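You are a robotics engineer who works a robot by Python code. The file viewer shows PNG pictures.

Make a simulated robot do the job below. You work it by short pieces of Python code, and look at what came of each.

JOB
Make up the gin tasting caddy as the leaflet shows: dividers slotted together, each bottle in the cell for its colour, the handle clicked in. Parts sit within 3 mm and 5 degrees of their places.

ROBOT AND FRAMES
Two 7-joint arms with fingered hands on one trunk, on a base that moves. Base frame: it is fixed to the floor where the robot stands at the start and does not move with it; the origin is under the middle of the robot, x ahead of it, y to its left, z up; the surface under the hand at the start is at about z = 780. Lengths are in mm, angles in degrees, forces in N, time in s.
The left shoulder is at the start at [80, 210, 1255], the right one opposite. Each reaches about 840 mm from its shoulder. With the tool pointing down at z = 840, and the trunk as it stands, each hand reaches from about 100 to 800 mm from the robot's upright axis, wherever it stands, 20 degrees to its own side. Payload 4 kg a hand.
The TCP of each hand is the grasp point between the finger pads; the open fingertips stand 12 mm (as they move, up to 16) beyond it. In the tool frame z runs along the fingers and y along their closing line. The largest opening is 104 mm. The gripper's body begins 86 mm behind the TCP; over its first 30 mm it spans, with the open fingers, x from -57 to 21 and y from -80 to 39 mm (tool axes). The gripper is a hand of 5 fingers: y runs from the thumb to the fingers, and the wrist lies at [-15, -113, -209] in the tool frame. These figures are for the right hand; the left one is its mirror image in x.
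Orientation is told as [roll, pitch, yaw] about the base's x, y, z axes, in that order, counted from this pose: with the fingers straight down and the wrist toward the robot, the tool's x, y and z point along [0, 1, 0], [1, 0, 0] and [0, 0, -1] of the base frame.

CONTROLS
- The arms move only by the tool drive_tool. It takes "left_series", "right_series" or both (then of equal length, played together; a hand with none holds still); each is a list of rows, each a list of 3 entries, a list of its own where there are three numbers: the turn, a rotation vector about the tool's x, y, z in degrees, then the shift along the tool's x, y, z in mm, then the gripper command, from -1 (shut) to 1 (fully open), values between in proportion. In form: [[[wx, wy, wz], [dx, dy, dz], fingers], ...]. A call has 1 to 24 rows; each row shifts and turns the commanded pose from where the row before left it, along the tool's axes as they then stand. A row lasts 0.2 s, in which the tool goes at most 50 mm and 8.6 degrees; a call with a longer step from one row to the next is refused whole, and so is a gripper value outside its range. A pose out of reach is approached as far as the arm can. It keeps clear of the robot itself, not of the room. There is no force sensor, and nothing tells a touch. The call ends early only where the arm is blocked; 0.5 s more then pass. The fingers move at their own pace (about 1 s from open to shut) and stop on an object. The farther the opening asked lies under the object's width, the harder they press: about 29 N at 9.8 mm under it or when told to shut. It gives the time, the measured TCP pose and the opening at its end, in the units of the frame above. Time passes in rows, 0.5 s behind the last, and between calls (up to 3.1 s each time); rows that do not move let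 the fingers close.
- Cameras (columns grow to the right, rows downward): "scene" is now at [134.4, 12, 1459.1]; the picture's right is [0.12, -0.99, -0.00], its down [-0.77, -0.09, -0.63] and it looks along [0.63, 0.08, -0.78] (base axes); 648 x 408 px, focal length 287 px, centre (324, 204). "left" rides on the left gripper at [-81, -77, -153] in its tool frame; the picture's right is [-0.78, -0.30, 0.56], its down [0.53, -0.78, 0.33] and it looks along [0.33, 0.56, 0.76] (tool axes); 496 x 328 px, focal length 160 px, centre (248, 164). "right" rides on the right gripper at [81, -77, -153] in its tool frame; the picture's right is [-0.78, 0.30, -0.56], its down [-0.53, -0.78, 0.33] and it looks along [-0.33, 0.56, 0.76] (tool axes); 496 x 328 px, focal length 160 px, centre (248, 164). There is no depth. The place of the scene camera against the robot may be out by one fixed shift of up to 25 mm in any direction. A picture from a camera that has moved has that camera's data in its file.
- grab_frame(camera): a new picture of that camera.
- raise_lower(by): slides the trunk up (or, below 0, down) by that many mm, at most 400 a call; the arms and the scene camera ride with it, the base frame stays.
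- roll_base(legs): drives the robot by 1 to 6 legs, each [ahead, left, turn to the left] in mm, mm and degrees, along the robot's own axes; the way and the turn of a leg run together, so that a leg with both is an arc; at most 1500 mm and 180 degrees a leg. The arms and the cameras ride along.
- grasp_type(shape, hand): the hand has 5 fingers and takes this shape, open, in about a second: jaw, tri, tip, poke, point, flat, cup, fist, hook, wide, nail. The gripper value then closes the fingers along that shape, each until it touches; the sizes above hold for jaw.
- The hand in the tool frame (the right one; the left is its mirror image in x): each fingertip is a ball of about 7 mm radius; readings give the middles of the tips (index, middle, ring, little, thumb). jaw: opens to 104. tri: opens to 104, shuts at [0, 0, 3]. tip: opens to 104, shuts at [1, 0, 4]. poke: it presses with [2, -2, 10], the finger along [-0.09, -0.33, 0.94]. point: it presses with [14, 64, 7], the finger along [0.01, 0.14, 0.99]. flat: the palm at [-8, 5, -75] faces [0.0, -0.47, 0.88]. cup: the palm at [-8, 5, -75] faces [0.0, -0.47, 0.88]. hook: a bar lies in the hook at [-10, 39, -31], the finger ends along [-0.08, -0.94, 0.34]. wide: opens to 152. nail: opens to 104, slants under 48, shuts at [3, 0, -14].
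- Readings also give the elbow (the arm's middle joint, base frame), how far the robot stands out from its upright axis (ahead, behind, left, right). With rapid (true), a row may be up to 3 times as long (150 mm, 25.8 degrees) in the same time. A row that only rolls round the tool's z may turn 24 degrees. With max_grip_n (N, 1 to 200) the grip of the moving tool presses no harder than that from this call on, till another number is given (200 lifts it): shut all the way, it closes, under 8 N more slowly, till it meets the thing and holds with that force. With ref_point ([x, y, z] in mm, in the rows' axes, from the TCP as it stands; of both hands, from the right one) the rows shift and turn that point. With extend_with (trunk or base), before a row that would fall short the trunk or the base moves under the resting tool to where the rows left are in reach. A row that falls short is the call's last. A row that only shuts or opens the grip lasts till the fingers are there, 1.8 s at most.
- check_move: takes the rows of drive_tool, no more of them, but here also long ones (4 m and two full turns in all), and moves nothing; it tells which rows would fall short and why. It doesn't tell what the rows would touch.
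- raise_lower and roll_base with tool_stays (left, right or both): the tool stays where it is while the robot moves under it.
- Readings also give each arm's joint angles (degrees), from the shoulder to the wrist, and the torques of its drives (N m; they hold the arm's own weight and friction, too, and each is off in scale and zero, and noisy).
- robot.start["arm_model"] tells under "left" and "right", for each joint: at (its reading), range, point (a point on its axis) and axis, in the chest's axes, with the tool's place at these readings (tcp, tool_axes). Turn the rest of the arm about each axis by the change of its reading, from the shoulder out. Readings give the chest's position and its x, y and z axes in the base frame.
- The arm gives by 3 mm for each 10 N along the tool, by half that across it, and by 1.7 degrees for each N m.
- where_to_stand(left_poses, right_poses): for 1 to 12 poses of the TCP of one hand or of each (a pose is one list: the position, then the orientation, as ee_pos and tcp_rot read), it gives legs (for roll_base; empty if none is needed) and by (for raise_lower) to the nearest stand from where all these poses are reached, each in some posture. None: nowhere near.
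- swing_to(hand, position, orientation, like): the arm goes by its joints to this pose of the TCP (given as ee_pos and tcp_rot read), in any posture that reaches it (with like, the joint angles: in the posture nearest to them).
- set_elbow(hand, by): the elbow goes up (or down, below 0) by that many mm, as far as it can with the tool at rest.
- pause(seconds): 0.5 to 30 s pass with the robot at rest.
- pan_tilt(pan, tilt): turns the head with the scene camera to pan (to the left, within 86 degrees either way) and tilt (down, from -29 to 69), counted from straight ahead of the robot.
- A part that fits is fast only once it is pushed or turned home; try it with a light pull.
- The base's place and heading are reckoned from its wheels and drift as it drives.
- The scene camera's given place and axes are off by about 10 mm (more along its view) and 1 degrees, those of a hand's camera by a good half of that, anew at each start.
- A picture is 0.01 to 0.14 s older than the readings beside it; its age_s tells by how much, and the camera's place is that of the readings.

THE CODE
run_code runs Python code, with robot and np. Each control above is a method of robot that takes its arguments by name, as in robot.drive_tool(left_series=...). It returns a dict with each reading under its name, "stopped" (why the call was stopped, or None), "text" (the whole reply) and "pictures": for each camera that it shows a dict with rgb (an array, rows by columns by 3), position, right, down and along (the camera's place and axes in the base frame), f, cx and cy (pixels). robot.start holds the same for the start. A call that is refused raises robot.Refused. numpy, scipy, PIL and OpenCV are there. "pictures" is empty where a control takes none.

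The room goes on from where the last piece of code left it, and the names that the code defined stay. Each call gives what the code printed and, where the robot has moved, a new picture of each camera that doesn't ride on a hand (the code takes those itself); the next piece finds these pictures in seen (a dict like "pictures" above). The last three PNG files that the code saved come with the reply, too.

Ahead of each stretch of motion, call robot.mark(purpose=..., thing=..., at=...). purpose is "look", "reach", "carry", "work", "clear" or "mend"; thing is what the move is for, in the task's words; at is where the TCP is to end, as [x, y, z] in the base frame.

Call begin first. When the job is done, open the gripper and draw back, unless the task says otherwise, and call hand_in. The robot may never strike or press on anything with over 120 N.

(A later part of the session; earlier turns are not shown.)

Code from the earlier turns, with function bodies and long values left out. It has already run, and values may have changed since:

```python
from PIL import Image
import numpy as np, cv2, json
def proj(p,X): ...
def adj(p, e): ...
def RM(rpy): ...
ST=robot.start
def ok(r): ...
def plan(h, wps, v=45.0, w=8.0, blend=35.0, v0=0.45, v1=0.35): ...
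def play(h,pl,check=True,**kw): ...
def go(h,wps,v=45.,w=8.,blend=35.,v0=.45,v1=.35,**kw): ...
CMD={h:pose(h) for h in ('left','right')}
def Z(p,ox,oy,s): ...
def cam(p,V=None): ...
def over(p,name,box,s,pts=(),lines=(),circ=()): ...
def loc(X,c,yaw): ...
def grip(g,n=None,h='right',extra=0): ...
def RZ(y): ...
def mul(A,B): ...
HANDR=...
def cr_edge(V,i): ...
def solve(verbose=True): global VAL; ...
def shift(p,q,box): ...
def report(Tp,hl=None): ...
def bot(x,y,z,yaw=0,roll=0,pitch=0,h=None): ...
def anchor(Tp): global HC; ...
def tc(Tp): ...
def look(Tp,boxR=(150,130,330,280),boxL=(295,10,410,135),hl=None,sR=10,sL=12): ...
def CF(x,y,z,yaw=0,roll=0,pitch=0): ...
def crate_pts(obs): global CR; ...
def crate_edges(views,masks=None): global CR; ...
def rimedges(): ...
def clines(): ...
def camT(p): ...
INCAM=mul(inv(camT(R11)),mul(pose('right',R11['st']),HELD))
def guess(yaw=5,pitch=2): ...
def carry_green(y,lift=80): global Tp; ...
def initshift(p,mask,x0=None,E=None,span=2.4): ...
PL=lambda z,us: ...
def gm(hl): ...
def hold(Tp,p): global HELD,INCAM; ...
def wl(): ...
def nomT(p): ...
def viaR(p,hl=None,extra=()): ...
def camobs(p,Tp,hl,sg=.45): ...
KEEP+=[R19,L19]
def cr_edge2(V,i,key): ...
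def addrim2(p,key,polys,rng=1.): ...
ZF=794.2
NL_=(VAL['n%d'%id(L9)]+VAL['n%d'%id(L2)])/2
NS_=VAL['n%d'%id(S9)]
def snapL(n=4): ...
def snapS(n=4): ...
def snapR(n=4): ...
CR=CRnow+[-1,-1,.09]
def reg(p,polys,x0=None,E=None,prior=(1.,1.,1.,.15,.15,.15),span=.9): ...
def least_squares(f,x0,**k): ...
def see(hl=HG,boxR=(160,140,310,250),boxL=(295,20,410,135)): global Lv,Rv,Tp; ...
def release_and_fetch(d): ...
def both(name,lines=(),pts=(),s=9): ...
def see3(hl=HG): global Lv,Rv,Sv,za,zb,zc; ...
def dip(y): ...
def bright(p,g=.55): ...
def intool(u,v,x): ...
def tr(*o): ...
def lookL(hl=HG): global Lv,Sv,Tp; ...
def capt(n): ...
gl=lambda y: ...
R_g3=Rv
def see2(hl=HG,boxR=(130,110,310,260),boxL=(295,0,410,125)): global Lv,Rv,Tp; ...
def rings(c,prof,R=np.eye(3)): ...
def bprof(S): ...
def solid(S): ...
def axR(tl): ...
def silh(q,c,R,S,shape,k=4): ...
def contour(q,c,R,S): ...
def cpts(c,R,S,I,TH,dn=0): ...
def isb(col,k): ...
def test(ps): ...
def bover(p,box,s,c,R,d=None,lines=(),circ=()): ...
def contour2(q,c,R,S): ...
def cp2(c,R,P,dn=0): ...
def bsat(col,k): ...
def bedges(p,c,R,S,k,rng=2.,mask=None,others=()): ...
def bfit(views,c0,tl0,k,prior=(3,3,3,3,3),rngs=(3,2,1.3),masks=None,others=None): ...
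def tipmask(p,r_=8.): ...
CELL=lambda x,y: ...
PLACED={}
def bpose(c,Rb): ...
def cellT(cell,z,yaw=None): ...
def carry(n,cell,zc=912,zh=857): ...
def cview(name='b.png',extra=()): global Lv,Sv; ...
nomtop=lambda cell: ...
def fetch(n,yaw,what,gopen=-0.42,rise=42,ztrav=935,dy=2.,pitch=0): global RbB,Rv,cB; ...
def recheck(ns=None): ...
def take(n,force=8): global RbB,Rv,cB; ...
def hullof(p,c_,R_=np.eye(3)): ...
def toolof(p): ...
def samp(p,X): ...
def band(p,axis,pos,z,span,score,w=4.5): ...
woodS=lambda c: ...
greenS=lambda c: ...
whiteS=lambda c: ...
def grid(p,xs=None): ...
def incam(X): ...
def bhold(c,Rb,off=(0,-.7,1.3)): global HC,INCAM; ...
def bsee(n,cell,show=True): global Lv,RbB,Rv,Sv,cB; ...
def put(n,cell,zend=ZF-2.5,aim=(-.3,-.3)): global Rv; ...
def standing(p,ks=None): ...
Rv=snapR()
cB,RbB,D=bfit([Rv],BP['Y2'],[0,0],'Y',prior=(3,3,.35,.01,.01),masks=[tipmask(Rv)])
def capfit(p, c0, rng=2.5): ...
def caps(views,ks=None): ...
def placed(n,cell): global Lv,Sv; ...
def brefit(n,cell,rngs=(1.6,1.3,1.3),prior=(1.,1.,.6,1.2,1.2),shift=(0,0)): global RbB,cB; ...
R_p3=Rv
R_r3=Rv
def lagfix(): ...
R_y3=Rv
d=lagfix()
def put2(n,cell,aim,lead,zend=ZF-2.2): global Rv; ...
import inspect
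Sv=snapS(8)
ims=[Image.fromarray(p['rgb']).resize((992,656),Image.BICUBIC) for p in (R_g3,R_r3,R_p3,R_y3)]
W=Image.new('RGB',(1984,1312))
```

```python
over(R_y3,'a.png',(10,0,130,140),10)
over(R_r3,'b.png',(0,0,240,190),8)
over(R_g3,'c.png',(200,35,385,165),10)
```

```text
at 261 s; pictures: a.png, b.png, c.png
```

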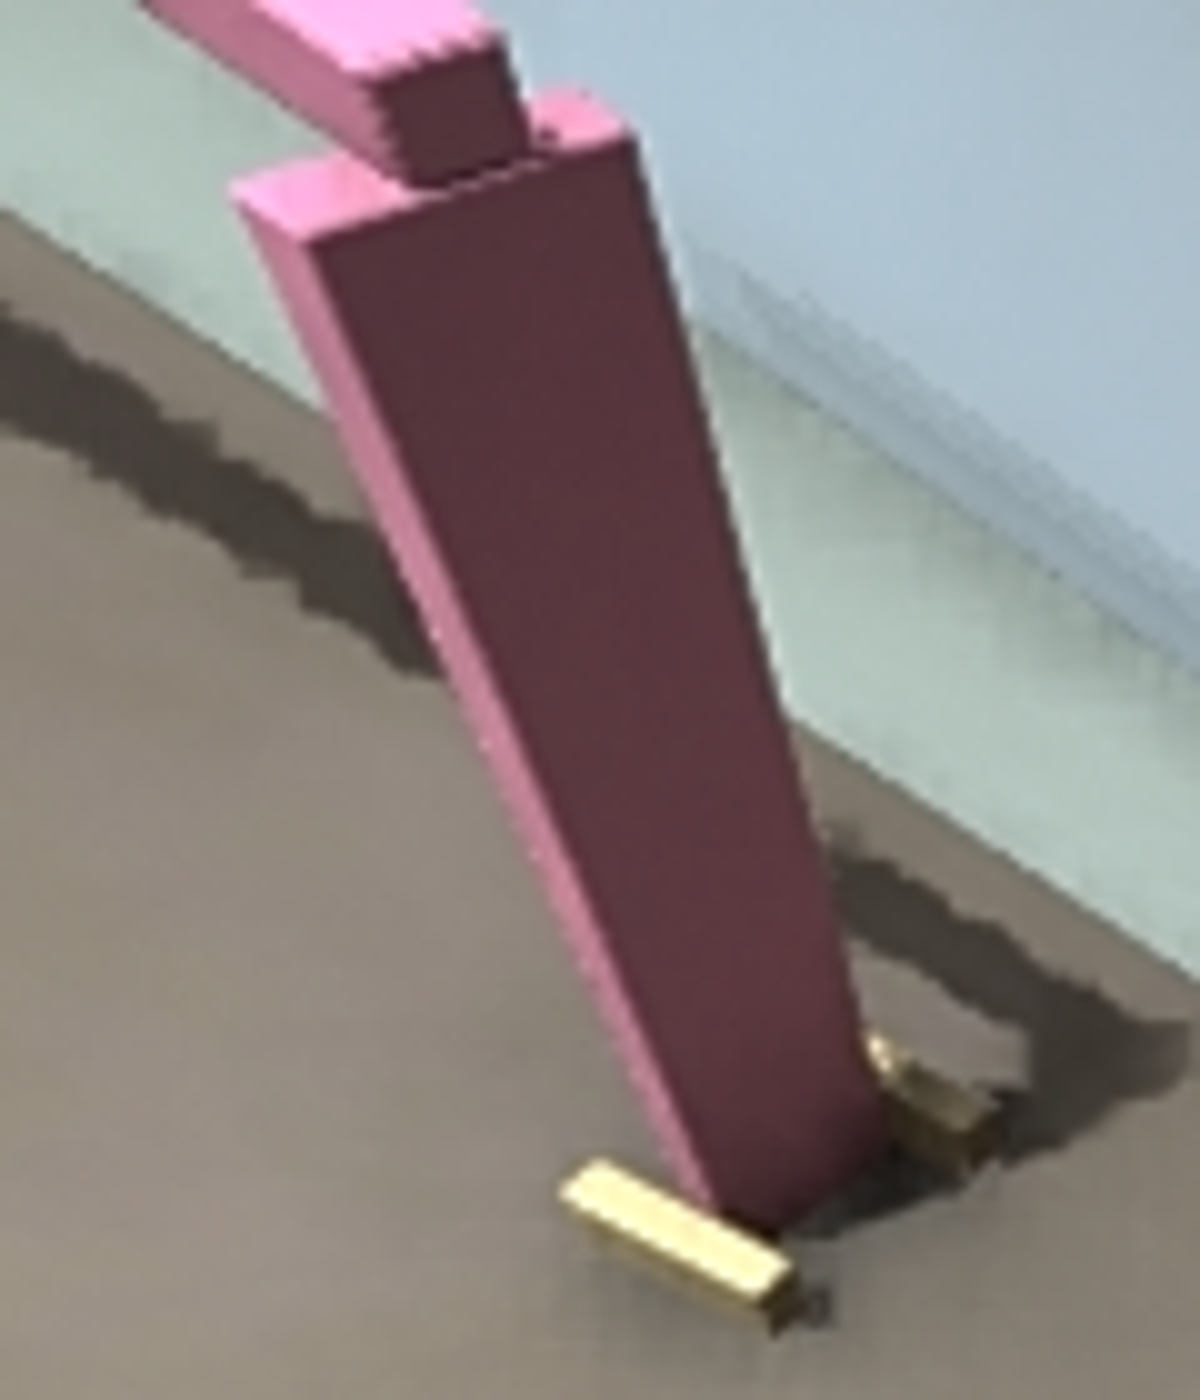

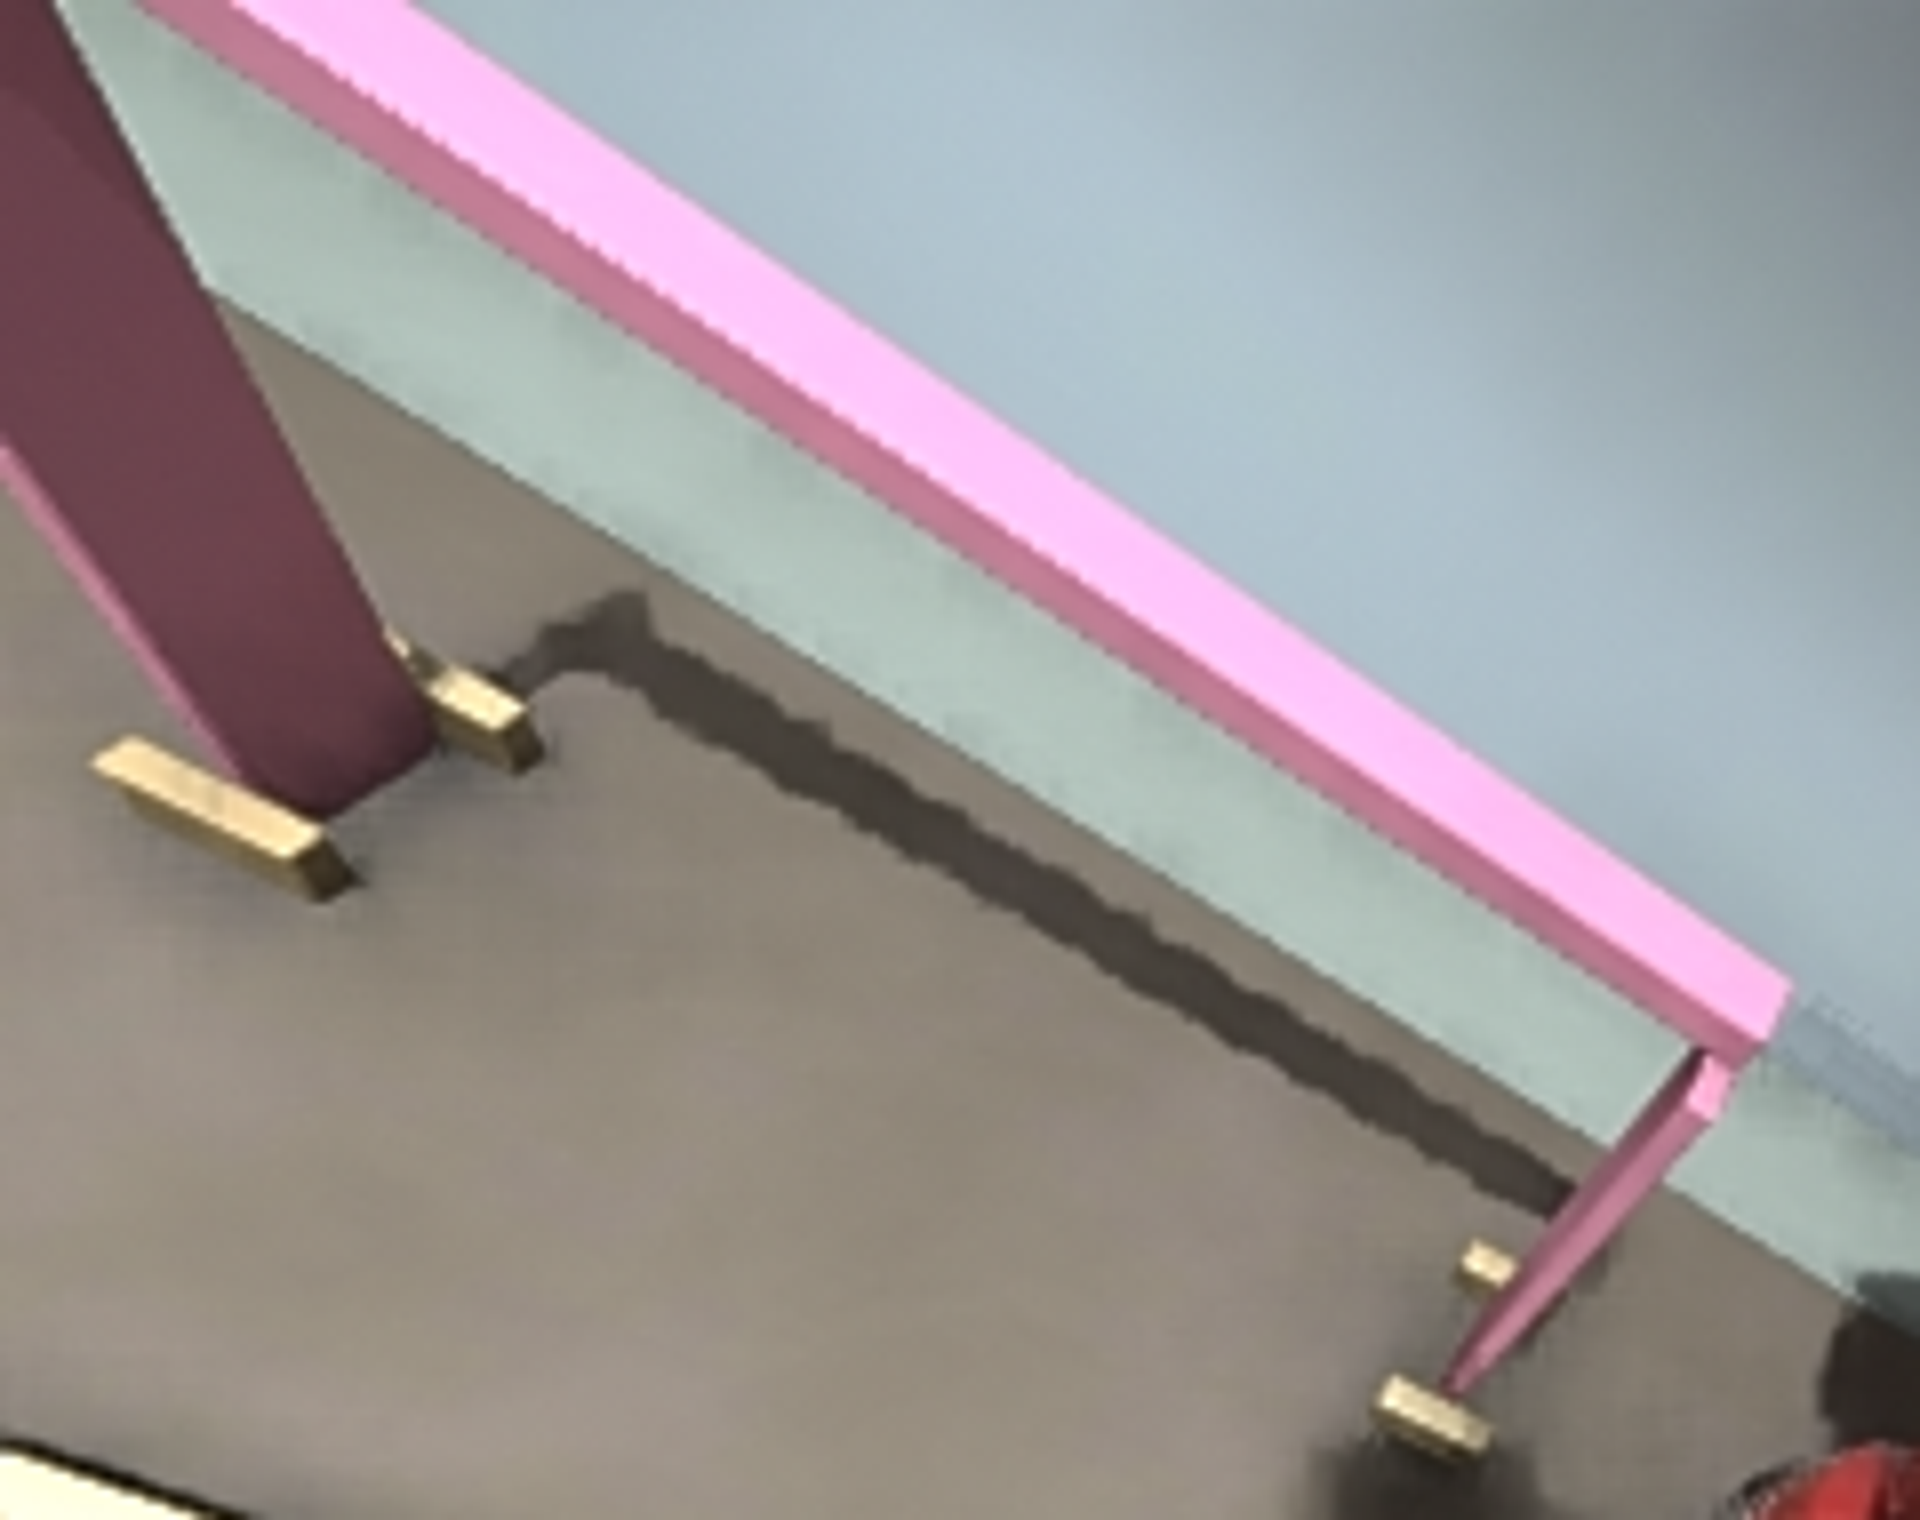

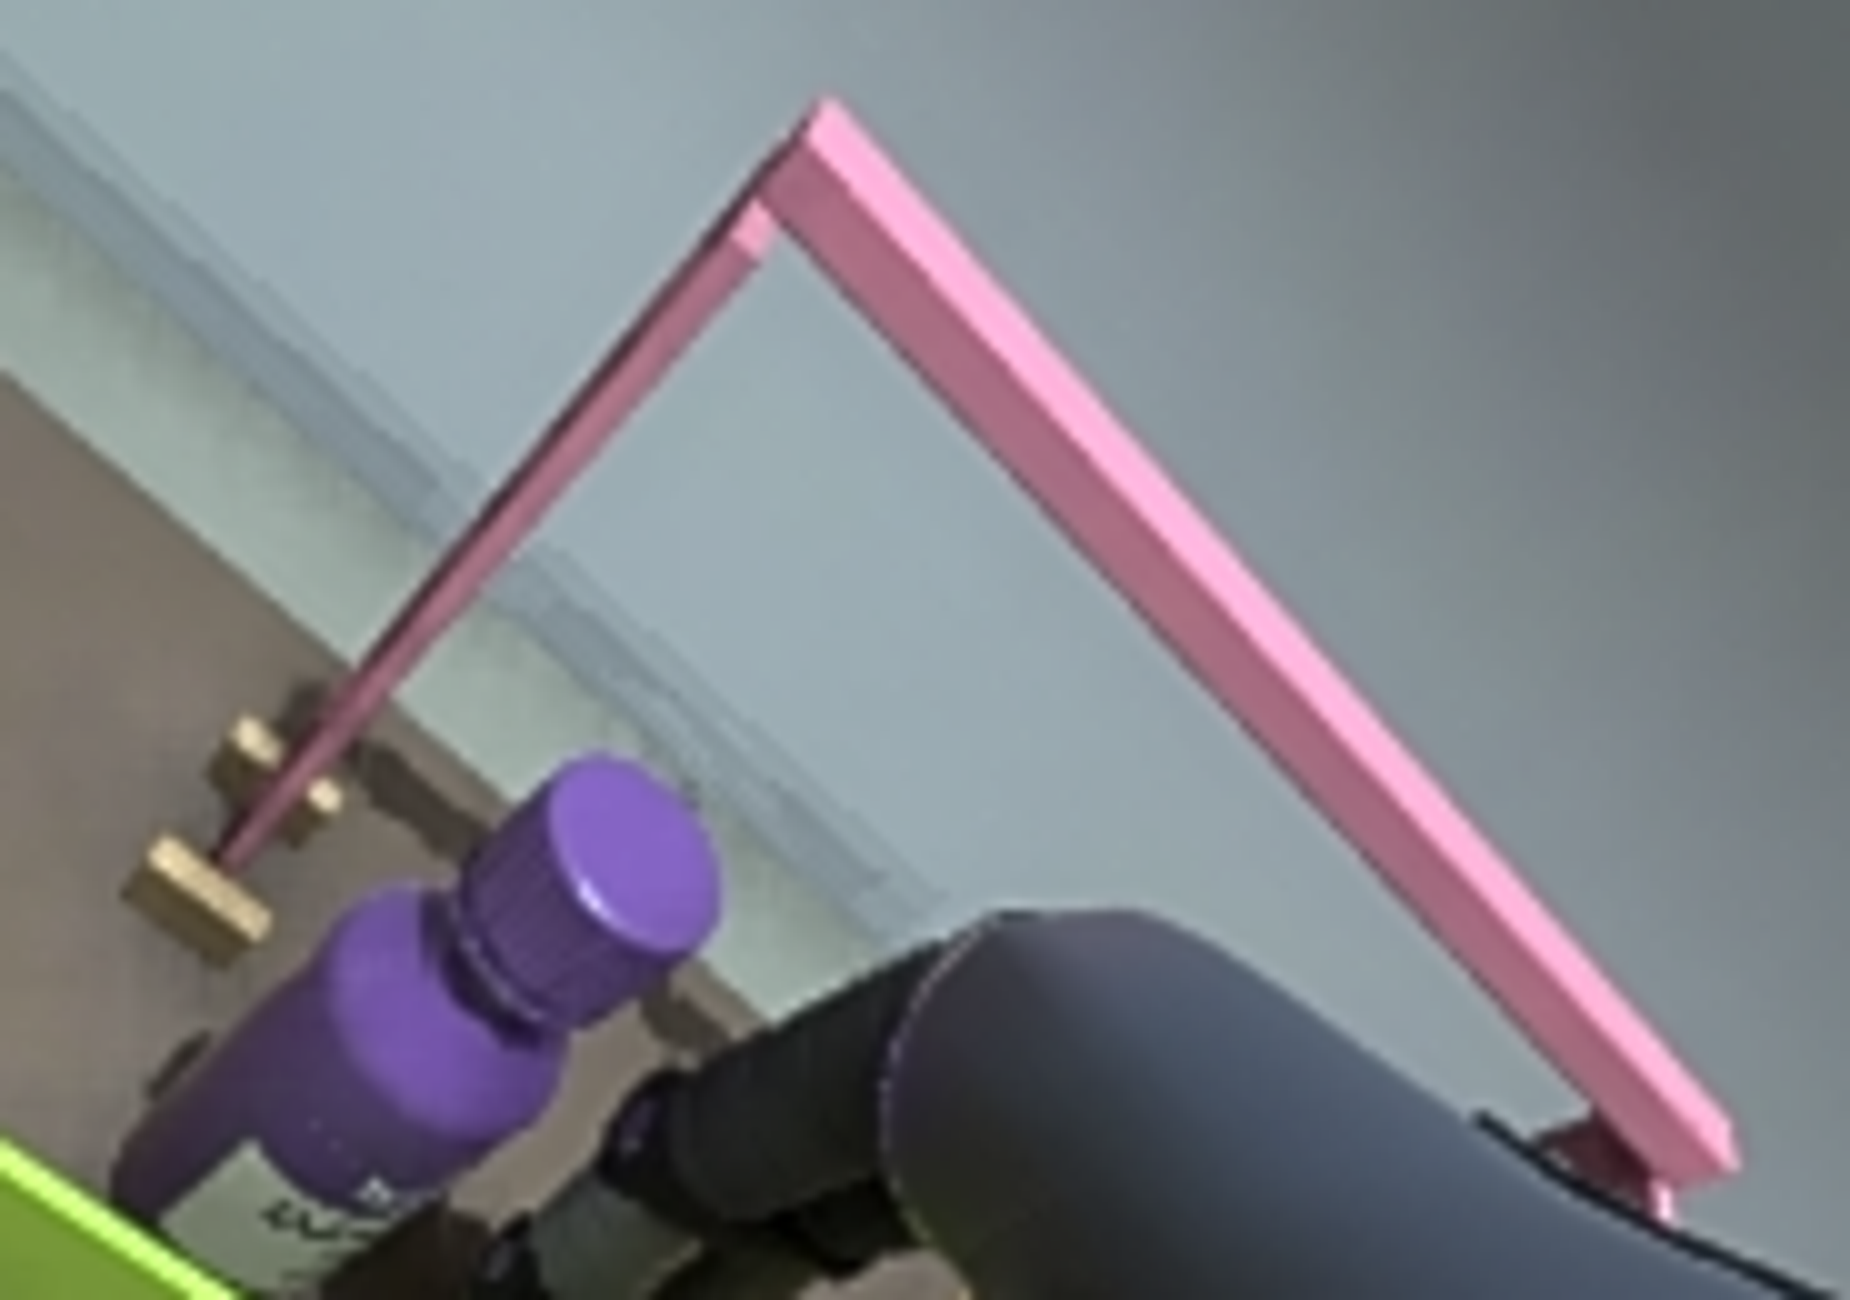

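```python
Y=Z(R_y3,10,0,10);Rr=Z(R_r3,0,0,8);Gg=Z(R_g3,200,35,10);Ss=Z(Sv,405,150,12)
def hobs(d):
    bw,bl,H,Ht,lw,li,lo=d
    V=lambda x,y:((x,y,0),(x,y,H));B=lambda x,z:((x,-bl,z),(x,bl,z))
    return [(Y(372,82),(-bw,-bl,Ht)),(Y(500,36),(bw,-bl,Ht)),(Y(412,190),(-bw,-bl,H)),(Y(535,152),(bw,-bl,H)),(Y(303,243),(-lw,-lo,H)),(Y(637,135),(lw,-lo,H)),(Y(228,187),(-lw,-li,H)),(Y(575,88),(lw,-li,H)),
    (Y(720,1210),V(-lw,-lo)),(Y(500,690),V(-lw,-lo)),(Y(690,1210),V(-lw,-li)),(Y(440,670),V(-lw,-li)),(Y(865,1060),V(lw,-lo)),(Y(785,720),V(lw,-lo)),(Y(800,1222),((-lw,-lo,0),(lw,-lo,0))),
    (Rr(1765,1045),(-bw,-bl,Ht)),(Rr(1795,988),(bw,-bl,Ht)),(Rr(408,0),B(bw,Ht)),(Rr(228,0),B(-bw,Ht)),(Rr(133,0),B(-bw,H)),(Rr(1700,1047),B(-bw,H)),(Rr(1710,1120),(-lw,-lo,H)),(Rr(1685,1103),(-lw,-li,H)),
    (Rr(55,0),V(lw,li)),(Rr(385,630),V(lw,li)),(Rr(0,440),V(-lw,li)),(Rr(245,780),V(-lw,li)),(Rr(0,480),V(-lw,lo)),(Rr(222,775),V(-lw,lo)),(Rr(440,750),(lw,li,0)),(Rr(335,815),((-lw,li,0),(lw,li,0))),
    (Gg(830,93),(bw,bl,Ht)),(Gg(803,138),(-bw,bl,Ht)),(Gg(757,197),(-bw,bl,H)),(Gg(730,237),(-lw,lo,H)),(Gg(757,263),(-lw,li,H)),(Gg(1742,1165),(-bw,-bl,Ht)),(Gg(1732,1120),(bw,-bl,Ht)),(Gg(240,868),V(-lw,li)),(Gg(222,852),V(-lw,lo)),
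    (Ss(445,200),(bw,bl,Ht)),(Ss(438,240),(-bw,bl,Ht)),(Ss(1310,410),(bw,-bl,Ht)),(Ss(1310,448),(-bw,-bl,Ht))]
vs=[R_y3,R_r3,R_g3,Sv];c0={id(v):cam(v) for v in vs}
def f(x):
    cs={id(v):adj(c0[id(v)],x[11+6*i:17+6*i]) for i,v in enumerate(vs)};R=RZ(x[3]);r=[]
    for (v,u_,v_),m in hobs(x[4:11]):
        q=proj(cs[id(v)],x[:3]+np.atleast_2d(np.array(m,float))@R.T)
        if len(q)==1: r+=list((q[0]-[u_,v_])/.4)
        else:
            t=(q[1]-q[0])/np.linalg.norm(q[1]-q[0]);d=np.array([u_,v_])-q[0];r.append((t[0]*d[1]-t[1]*d[0])/.4)
    return np.r_[r,x[11:]/np.tile([.9,.9,.9,.2,.2,.2],4)]
s=least_squares(f,np.r_[936,46,789,11.7,4,86.5,125,133,12,82.6,86.6,np.zeros(24)]);np.set_printoptions(precision=2,suppress=True)
print(s.x[:11],np.sqrt(np.diag(np.linalg.inv(s.jac.T@s.jac)))[:11]);print(s.fun.round(1));print(s.x[11:].reshape(4,6))
```

```text
[936.65  45.25 785.94  11.78   4.6   87.19 128.56 135.97  11.98  83.75  87.48] [0.81 0.68 1.39 0.19 0.1  0.34 0.86 0.87 0.1  0.35 0.36]
[-1.8 -1.3  0.4  1.  -0.6  2.   0.5  1.4  0.3 -1.4 -0.2 -0.9  0.4  0.1 -0.2 -0.4  0.5  0.8 -0.  -1.6 -1.6 -0.1  0.3 -0.3 -0.9 -1.  -0.2  1.5 -2.
  1.   0.5  1.5  0.1  0.4 -0.4  0.1  0.1  0.4 -0.   0.4  0.8  1.8 -1.  -0.2 -1.7  1.4  0.7 -0.8 -1.3  1.   0.9 -1.8  1.2 -0.9 -0.4  1.1 -0.2 -0.3
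 -0.8 -0.4 -0.3  0.9  0.2 -1.5 -0.   0.9  0.2 -0.4 -0.2  0.3  0.1  0.3  1.6 -0.2 -0.1 -0.   0.   0.4  0.9 -1.8  0.2 -0.3 -0.1 -0.4 -0.1  0.4  0.1
 -0.  -0.1  0.2  0.3  0.3]
[[-0.16  0.25  0.1   0.06  0.32 -0.03]
 [-0.11 -0.01  0.01  0.07  0.19 -0.35]
 [ 0.18 -0.23 -0.06 -0.09 -0.02  0.07]
 [ 0.06 -0.04 -0.08  0.04  0.06  0.05]]
at 261 s; pictures: none, as the robot has not moved
```

```python
HX=s.x[:11].copy()
Rh=RM([0,0,11.8]);Rc=RM([0,0,CR[2]])
print(test([((410,275,935),CMD['right'][1]),((680,160,965),RM([0,0,40])),((936.6,45.3,950),Rh),((936.6,45.3,921),Rh),((936.6,45.3,960),Rh),((700,140,1035),RM([0,0,14])),((CR[0],CR[1],1035),Rc),((CR[0],CR[1],975),Rc),((CR[0],CR[1],920),Rc)]))
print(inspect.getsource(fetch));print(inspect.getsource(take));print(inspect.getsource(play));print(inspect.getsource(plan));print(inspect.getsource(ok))
print({k:v for k,v in ST.items() if k not in('text','pictures')})
```

```text
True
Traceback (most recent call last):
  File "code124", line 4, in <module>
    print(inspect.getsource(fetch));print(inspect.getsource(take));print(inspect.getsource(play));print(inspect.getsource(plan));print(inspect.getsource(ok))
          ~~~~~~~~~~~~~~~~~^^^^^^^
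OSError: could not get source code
at 261 s; pictures: scene
```

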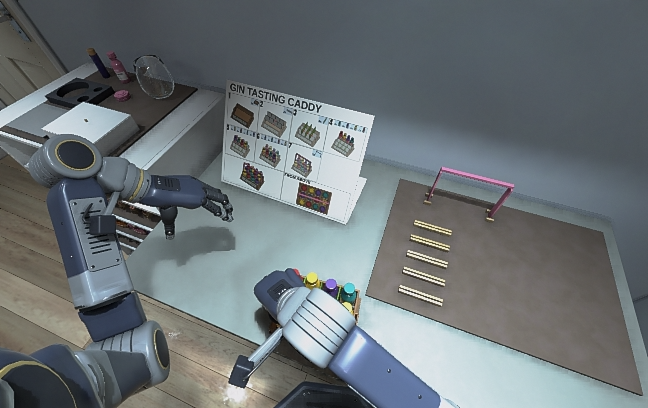

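```python
p0=CMD['right'][0].copy()
robot.mark(purpose='clear',thing='yellow bottle',at=[float(p0[0]),float(p0[1]),float(p0[2]+46)])
grip(-0.42)
hp=np.array([936.0,45.3,941.])
robot.mark(purpose='reach',thing='handle',at=[936.0,45.3,921.5])
go('right',[(p0+[0,0,62],None,None,26),(hp+[-60,12,24],RM([0,0,13]),-0.35,46),(hp+[0,0,16],Rh,None,30),(hp,Rh,None,14)],blend=20,w=8.3)
placed('Y3',(-40,60))
Rv=snapR();R_h=Rv
HD=dict(bw=4.6,bl=87.2,H=128.5,Ht=136.,lw=12.,li=83.7,lo=87.5)
def boxl(x,y,z):
    P=lambda i,j,k:(x[i],y[j],z[k]);L=[]
    for a in(0,1):
        for b in(0,1): L+=[(P(0,a,b),P(1,a,b)),(P(a,0,b),P(a,1,b)),(P(a,b,0),P(a,b,1))]
    return L
def hmodel(d=None):
    d=d or HD
    return np.array(boxl((-d['bw'],d['bw']),(-d['bl'],d['bl']),(d['H'],d['Ht']))+boxl((-d['lw'],d['lw']),(d['li'],d['lo']),(0,d['H']))+boxl((-d['lw'],d['lw']),(-d['lo'],-d['li']),(0,d['H'])))
def hlines(T,d=None): return [T[0]+l@T[1].T for l in hmodel(d)]
TH=(HX[:3].copy(),RZ(HX[3]))
over(Rv,'a.png',(110,60,350,260),8,lines=hlines(TH))
```

```text
t 262.5 stopped None | pos [409.7, 272.7, 886.2] rot [-1.2, -0.1, 72.1] open 28.9 | cmd [409.99 275.23 886.51] [-1.15  0.04 72.18] | q [-30.0, 6.3, -31.2, 108.9, -7.6, -78.7, 14.8] chest z 1255.2
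[[8.6, 22.2, 3.8], [-8.3, 23.0, 3.6], [-24.9, -7.4, -57.1], [-35.4, -9.1, -61.8], [0.1, -23.3, 2.6]]
t 267.1 stopped None | pos [936.9, 40.4, 941.5] rot [0.3, -0.2, 11.8] open 31.3 | cmd [936.   45.3 941. ] [ 0.   0.  11.8] | q [11.1, 46.1, 2.3, 63.6, -2.1, -72.3, 1.2] chest z 1254.7
reg [0.19, 0.22, -0.09, -0.08, 0.05, -0.02] [(2, 0.0), (1, 0.05), (1, -0.1), (5, 0.04), (8, 0.05), (4, 0.0)]
reg [-0.07, -0.12, 0.51, 0.04, -0.0, 0.03] [(2, -0.2), (1, 0.21), (3, -0.2), (1, 0.07), (40, -0.0), (4, -0.09)]
   T (40, -60) [-0.3 -0.3] r11.0 | [-0.2  0.1] r11.1
   P (40, -20) [-0.8 -2.2] r11.1 | [-1.  -1.7] r10.9
   Y (40, 20) [ 1.7 -0.8] r11.0 | [ 2.4 -0.7] r11.1
   R (40, 60) [ 0.2 -1.6] r11.1 | [ 0.4 -1. ] r10.9
   Y (0, -60) [-0.9 -2.4] r11.0 | [-0.6 -1.4] r10.8
   R (0, -20) [-1.6 -1.1] r10.8 | [-1.5 -0.4] r10.7
   T (0, 20) [ 0.4 -1. ] r10.7 | [ 0.8 -0.6] r11.1
   P (0, 60) [ 0.3 -1.3] r10.7 | [ 0.6 -0.3] r11.0
   P (-40, -60) [ 0.7 -0.6] r10.4 | [1.4 0.1] r10.9
   T (-40, -20) [-1.3  0.7] r10.7 | [-0.9  1.1] r11.1
   R (-40, 20) [ 0.3 -0.8] r10.8 | [ 0.8 -0.3] r11.0
   Y (-40, 60) [ 0.3 -1.9] r11.1 | [ 0.7 -1.8] r11.0
at 267 s; pictures: scene, b.png, a.png
```

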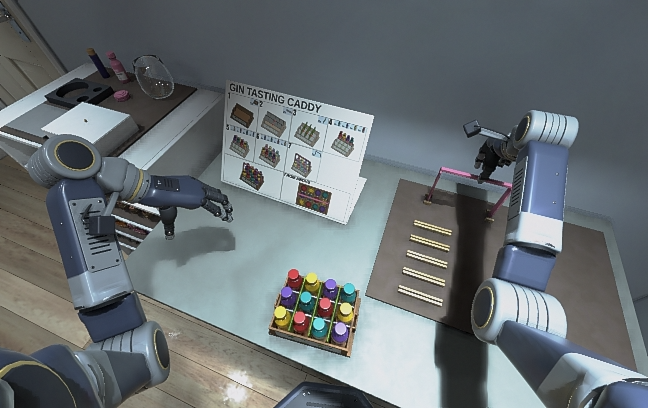

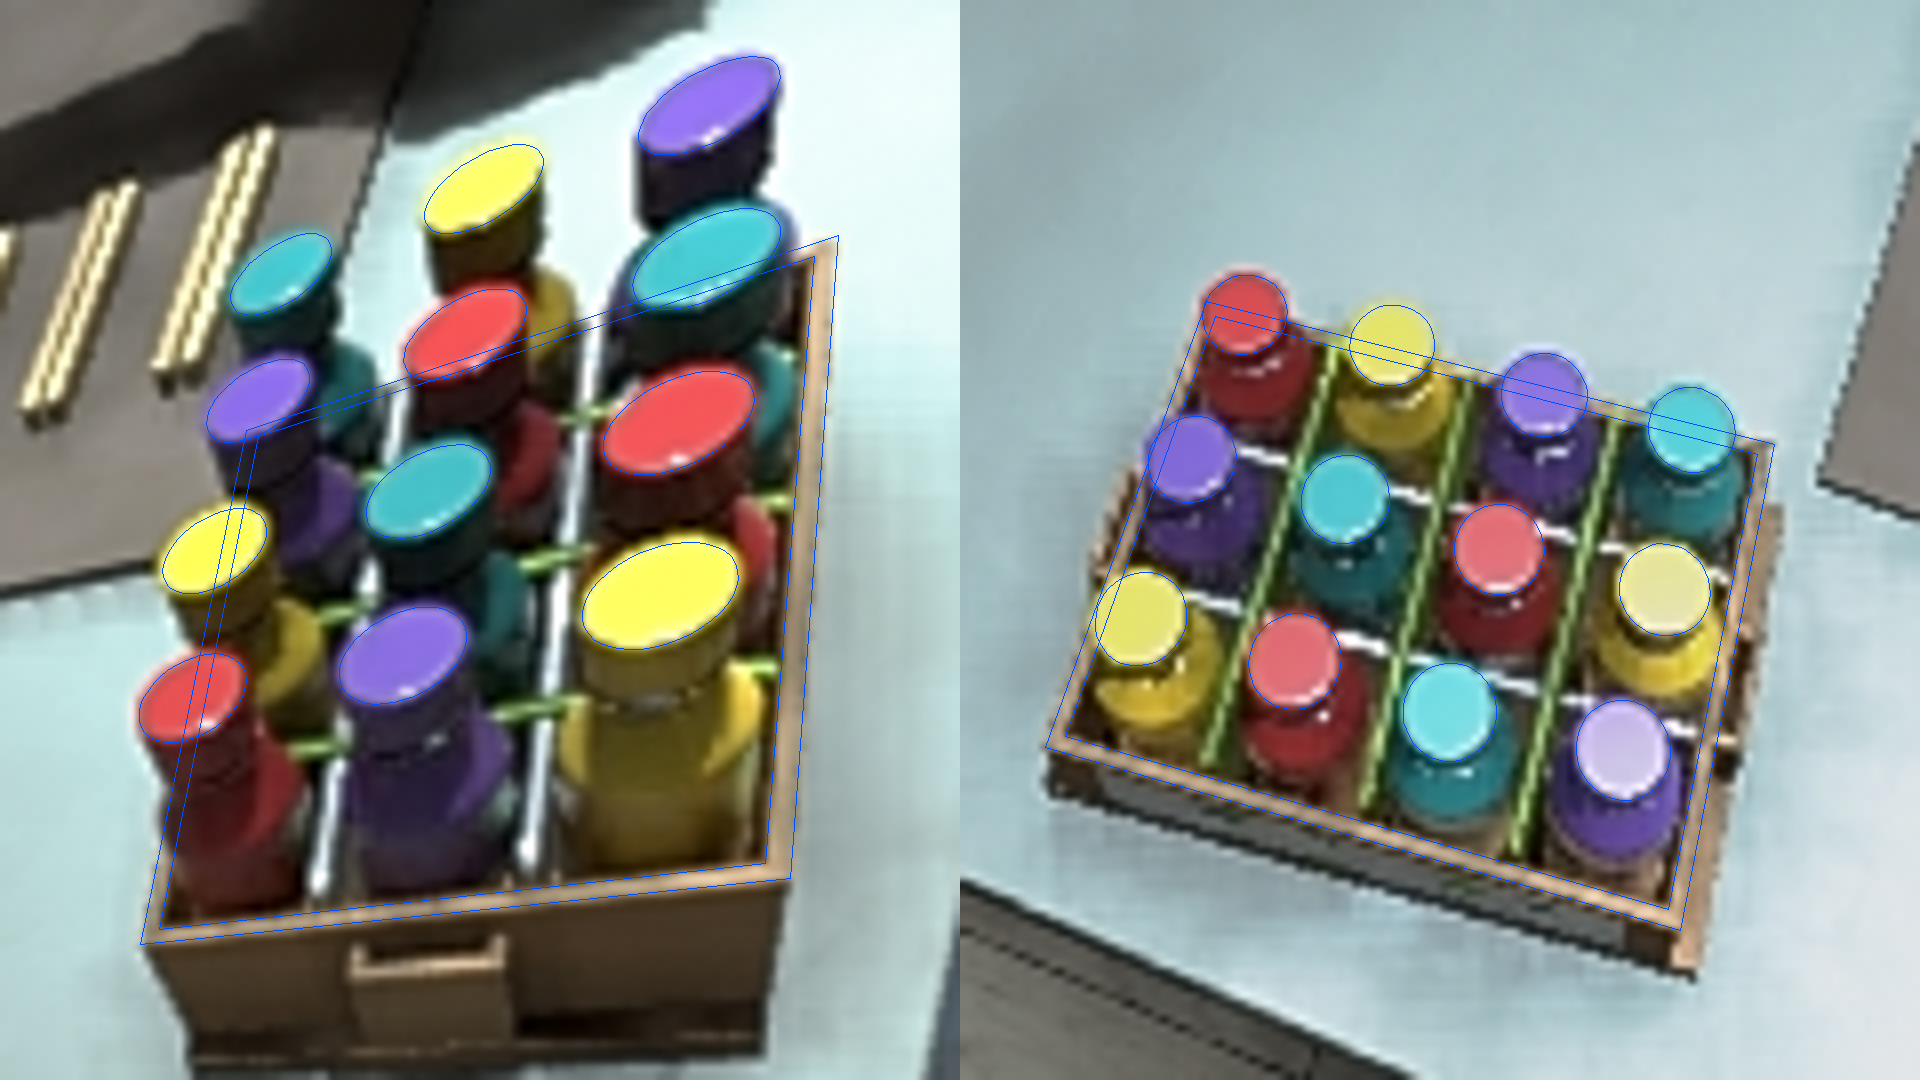

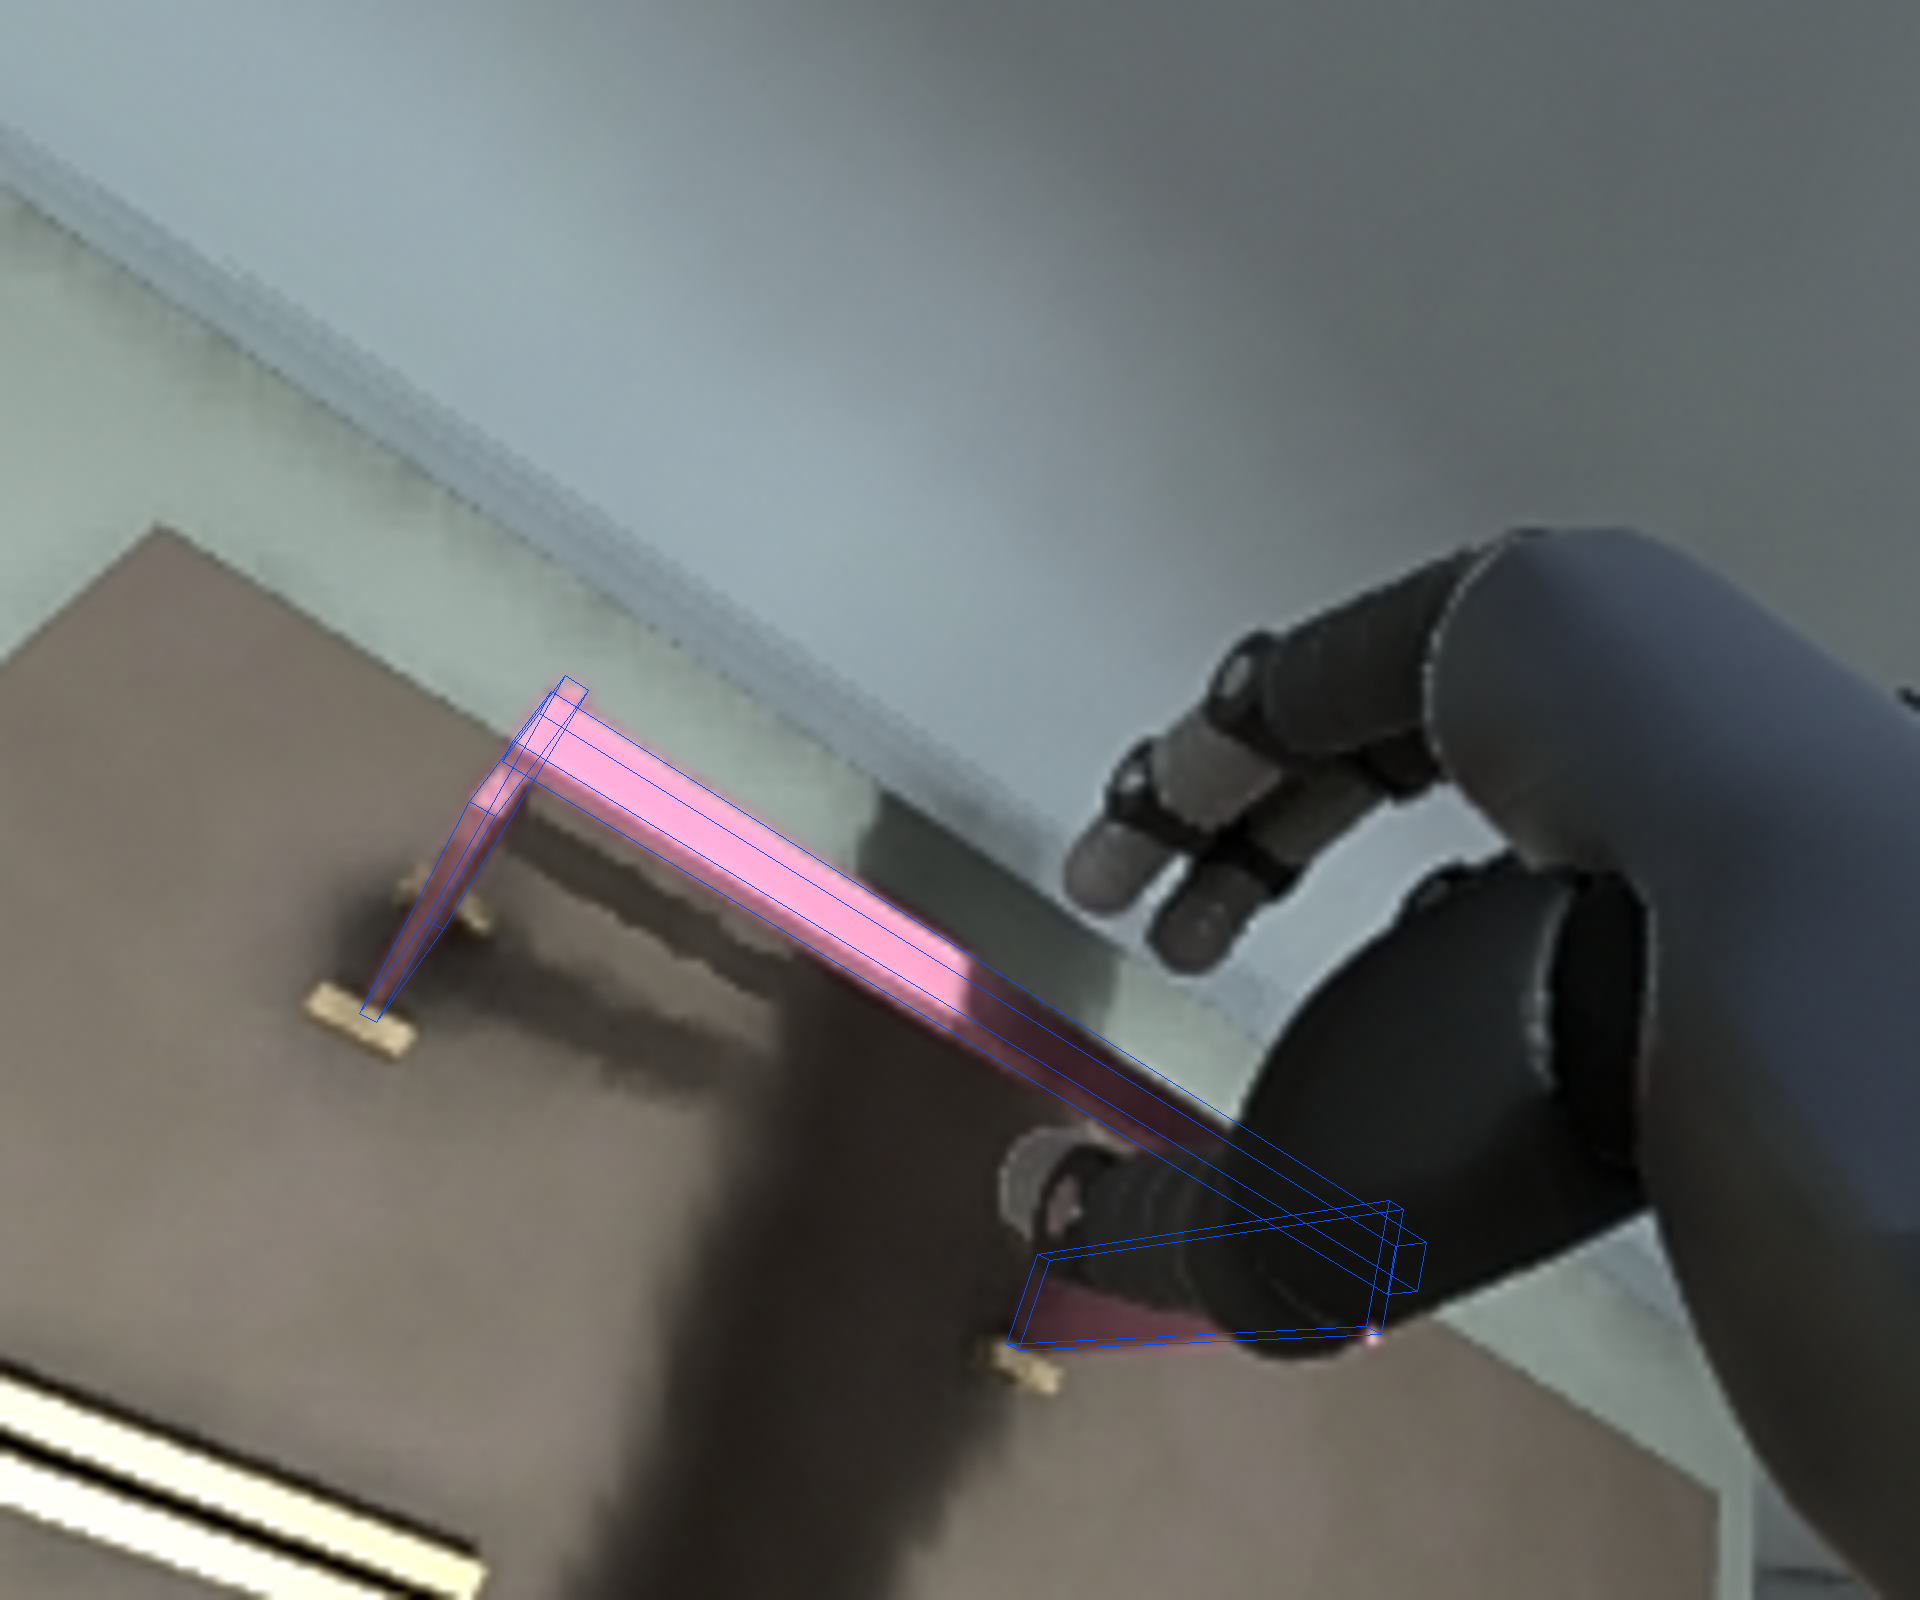

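```python
Lv=snapL(12);Sv=snapS(12)
reg(Sv,[hullof(Sv,o) for o in PLACED.values()],x0=NS_,span=.9);reg(Lv,[hullof(Lv,o) for o in PLACED.values()],x0=NL_,span=.9)
L_s,S_s=Lv,Sv
def gam(im,g=.6): return Image.fromarray(np.uint8(255*(np.array(im)/255.)**g))
gam(over(Lv,None,(320,106,360,140),36)).save('a.png')
A=gam(over(Sv,None,(335,285,365,365),20));B=gam(over(Sv,None,(262,265,292,345),20))
Image.fromarray(np.hstack([np.array(B),np.array(A)])).save('b.png')
print(loc(cam(Lv)['position'],CR,CR[2]),loc(cam(Sv)['position'],CR,CR[2]))
for i,p in enumerate(KEEP):
    if p['cam']==2:
        c=loc(cam(p)['position'],CR,CR[2])
        if np.linalg.norm(c[:2])<220: print(i,c.round(0),np.abs(VAL.get('n%d'%id(p),np.zeros(6))).sum()>0,end=' ; ')
```

```text
reg [0.18, 0.21, -0.11, -0.07, 0.04, -0.02] [(2, -0.0), (3, 0.09), (1, 0.0), (5, 0.11), (9, 0.1), (5, -0.11)]
reg [-0.05, -0.11, 0.46, 0.04, -0.0, 0.02] [(2, -0.2), (3, 0.3), (1, 0.19), (3, -0.2), (1, 0.1), (40, -0.0), (5, -0.01)]
[ -51.06  270.11 1112.75] [-182.21  -66.57 1455.22]
0 [ -35.   80. 1036.] False ; 2 [ -38.   79. 1002.] False ; 4 [-106.  101. 1045.] True ; 6 [-108.  110. 1029.] True ; 8 [-108.  110. 1018.] True ; 10 [-107.  110.  984.] True ; 11 [  78. -137.  983.] True ; 14 [ -89.  -41. 1047.] True ; 17 [ -84.  -52. 1030.] True ; 19 [ -85.  -52. 1016.] True ; 22 [ -72.  -54. 1030.] True ; 25 [ -74.  -46. 1031.] True ; 27 [ -81.  -49. 1004.] True ; 29 [-81. -47. 986.] True ; 34 [ -84.  -87. 1046.] True ; 37 [ -79.  -85. 1032.] True ; 39 [ -76.  -99. 1006.] True ; 41 [ -75.  -99. 1016.] True ; 44 [ -75.  -99. 1016.] True ; 46 [ -76.  -97. 1016.] False ; 49 [ -75. -105. 1015.] True ; 51 [ -63. -103. 1007.] False ; 62 [ -43. -125. 1060.] True ; 65 [ -36. -137. 1030.] True ; 67 [ -36. -136. 1018.] True ; 76 [ -72.  -75.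 1104.] True ; 79 [ -72.  -75. 1104.] True ; 84 [ -75.  -78. 1037.] True ; 92 [ -72.  -41. 1104.] True ; 97 [ -78.  -40. 1039.] True ; 107 [ -77.   -9. 1100.] True ; 112 [ -76.   -8. 1036.] True ; 113 [ -61.   41. 1039.] True ; 116 [ -60.   36. 1040.] True ; 124 [ -74.   37. 1106.] True ; 129 [ -75.   39. 1040.] True ; 137 [-119.  -82. 1101.] True ; 142 [-114.  -84. 1040.] True ; 150 [-114.  -38. 1101.] True ; 155 [-112.  -43. 1039.] True ; 163 [-118.   -4. 1102.] True ; 168 [-114.   -1. 1039.] True ; 176 [-118.   34. 1102.] True ; 181 [-125.   39. 1034.] True ; 189 [-158.  -85. 1101.] True ; 194 [-161.  -82. 1035.] True ; 202 [-160.  -47. 1100.] True ; 207 [-160.  -41. 1037.] True ; 215 [-152.   -5. 1103.] True ; 220 [-159.   -6. 1034.] True ; 228 [-152.   41. 1105.] True ; 233 [-157.   42. 1036.] True ;
at 267 s; pictures: a.png, b.png
```

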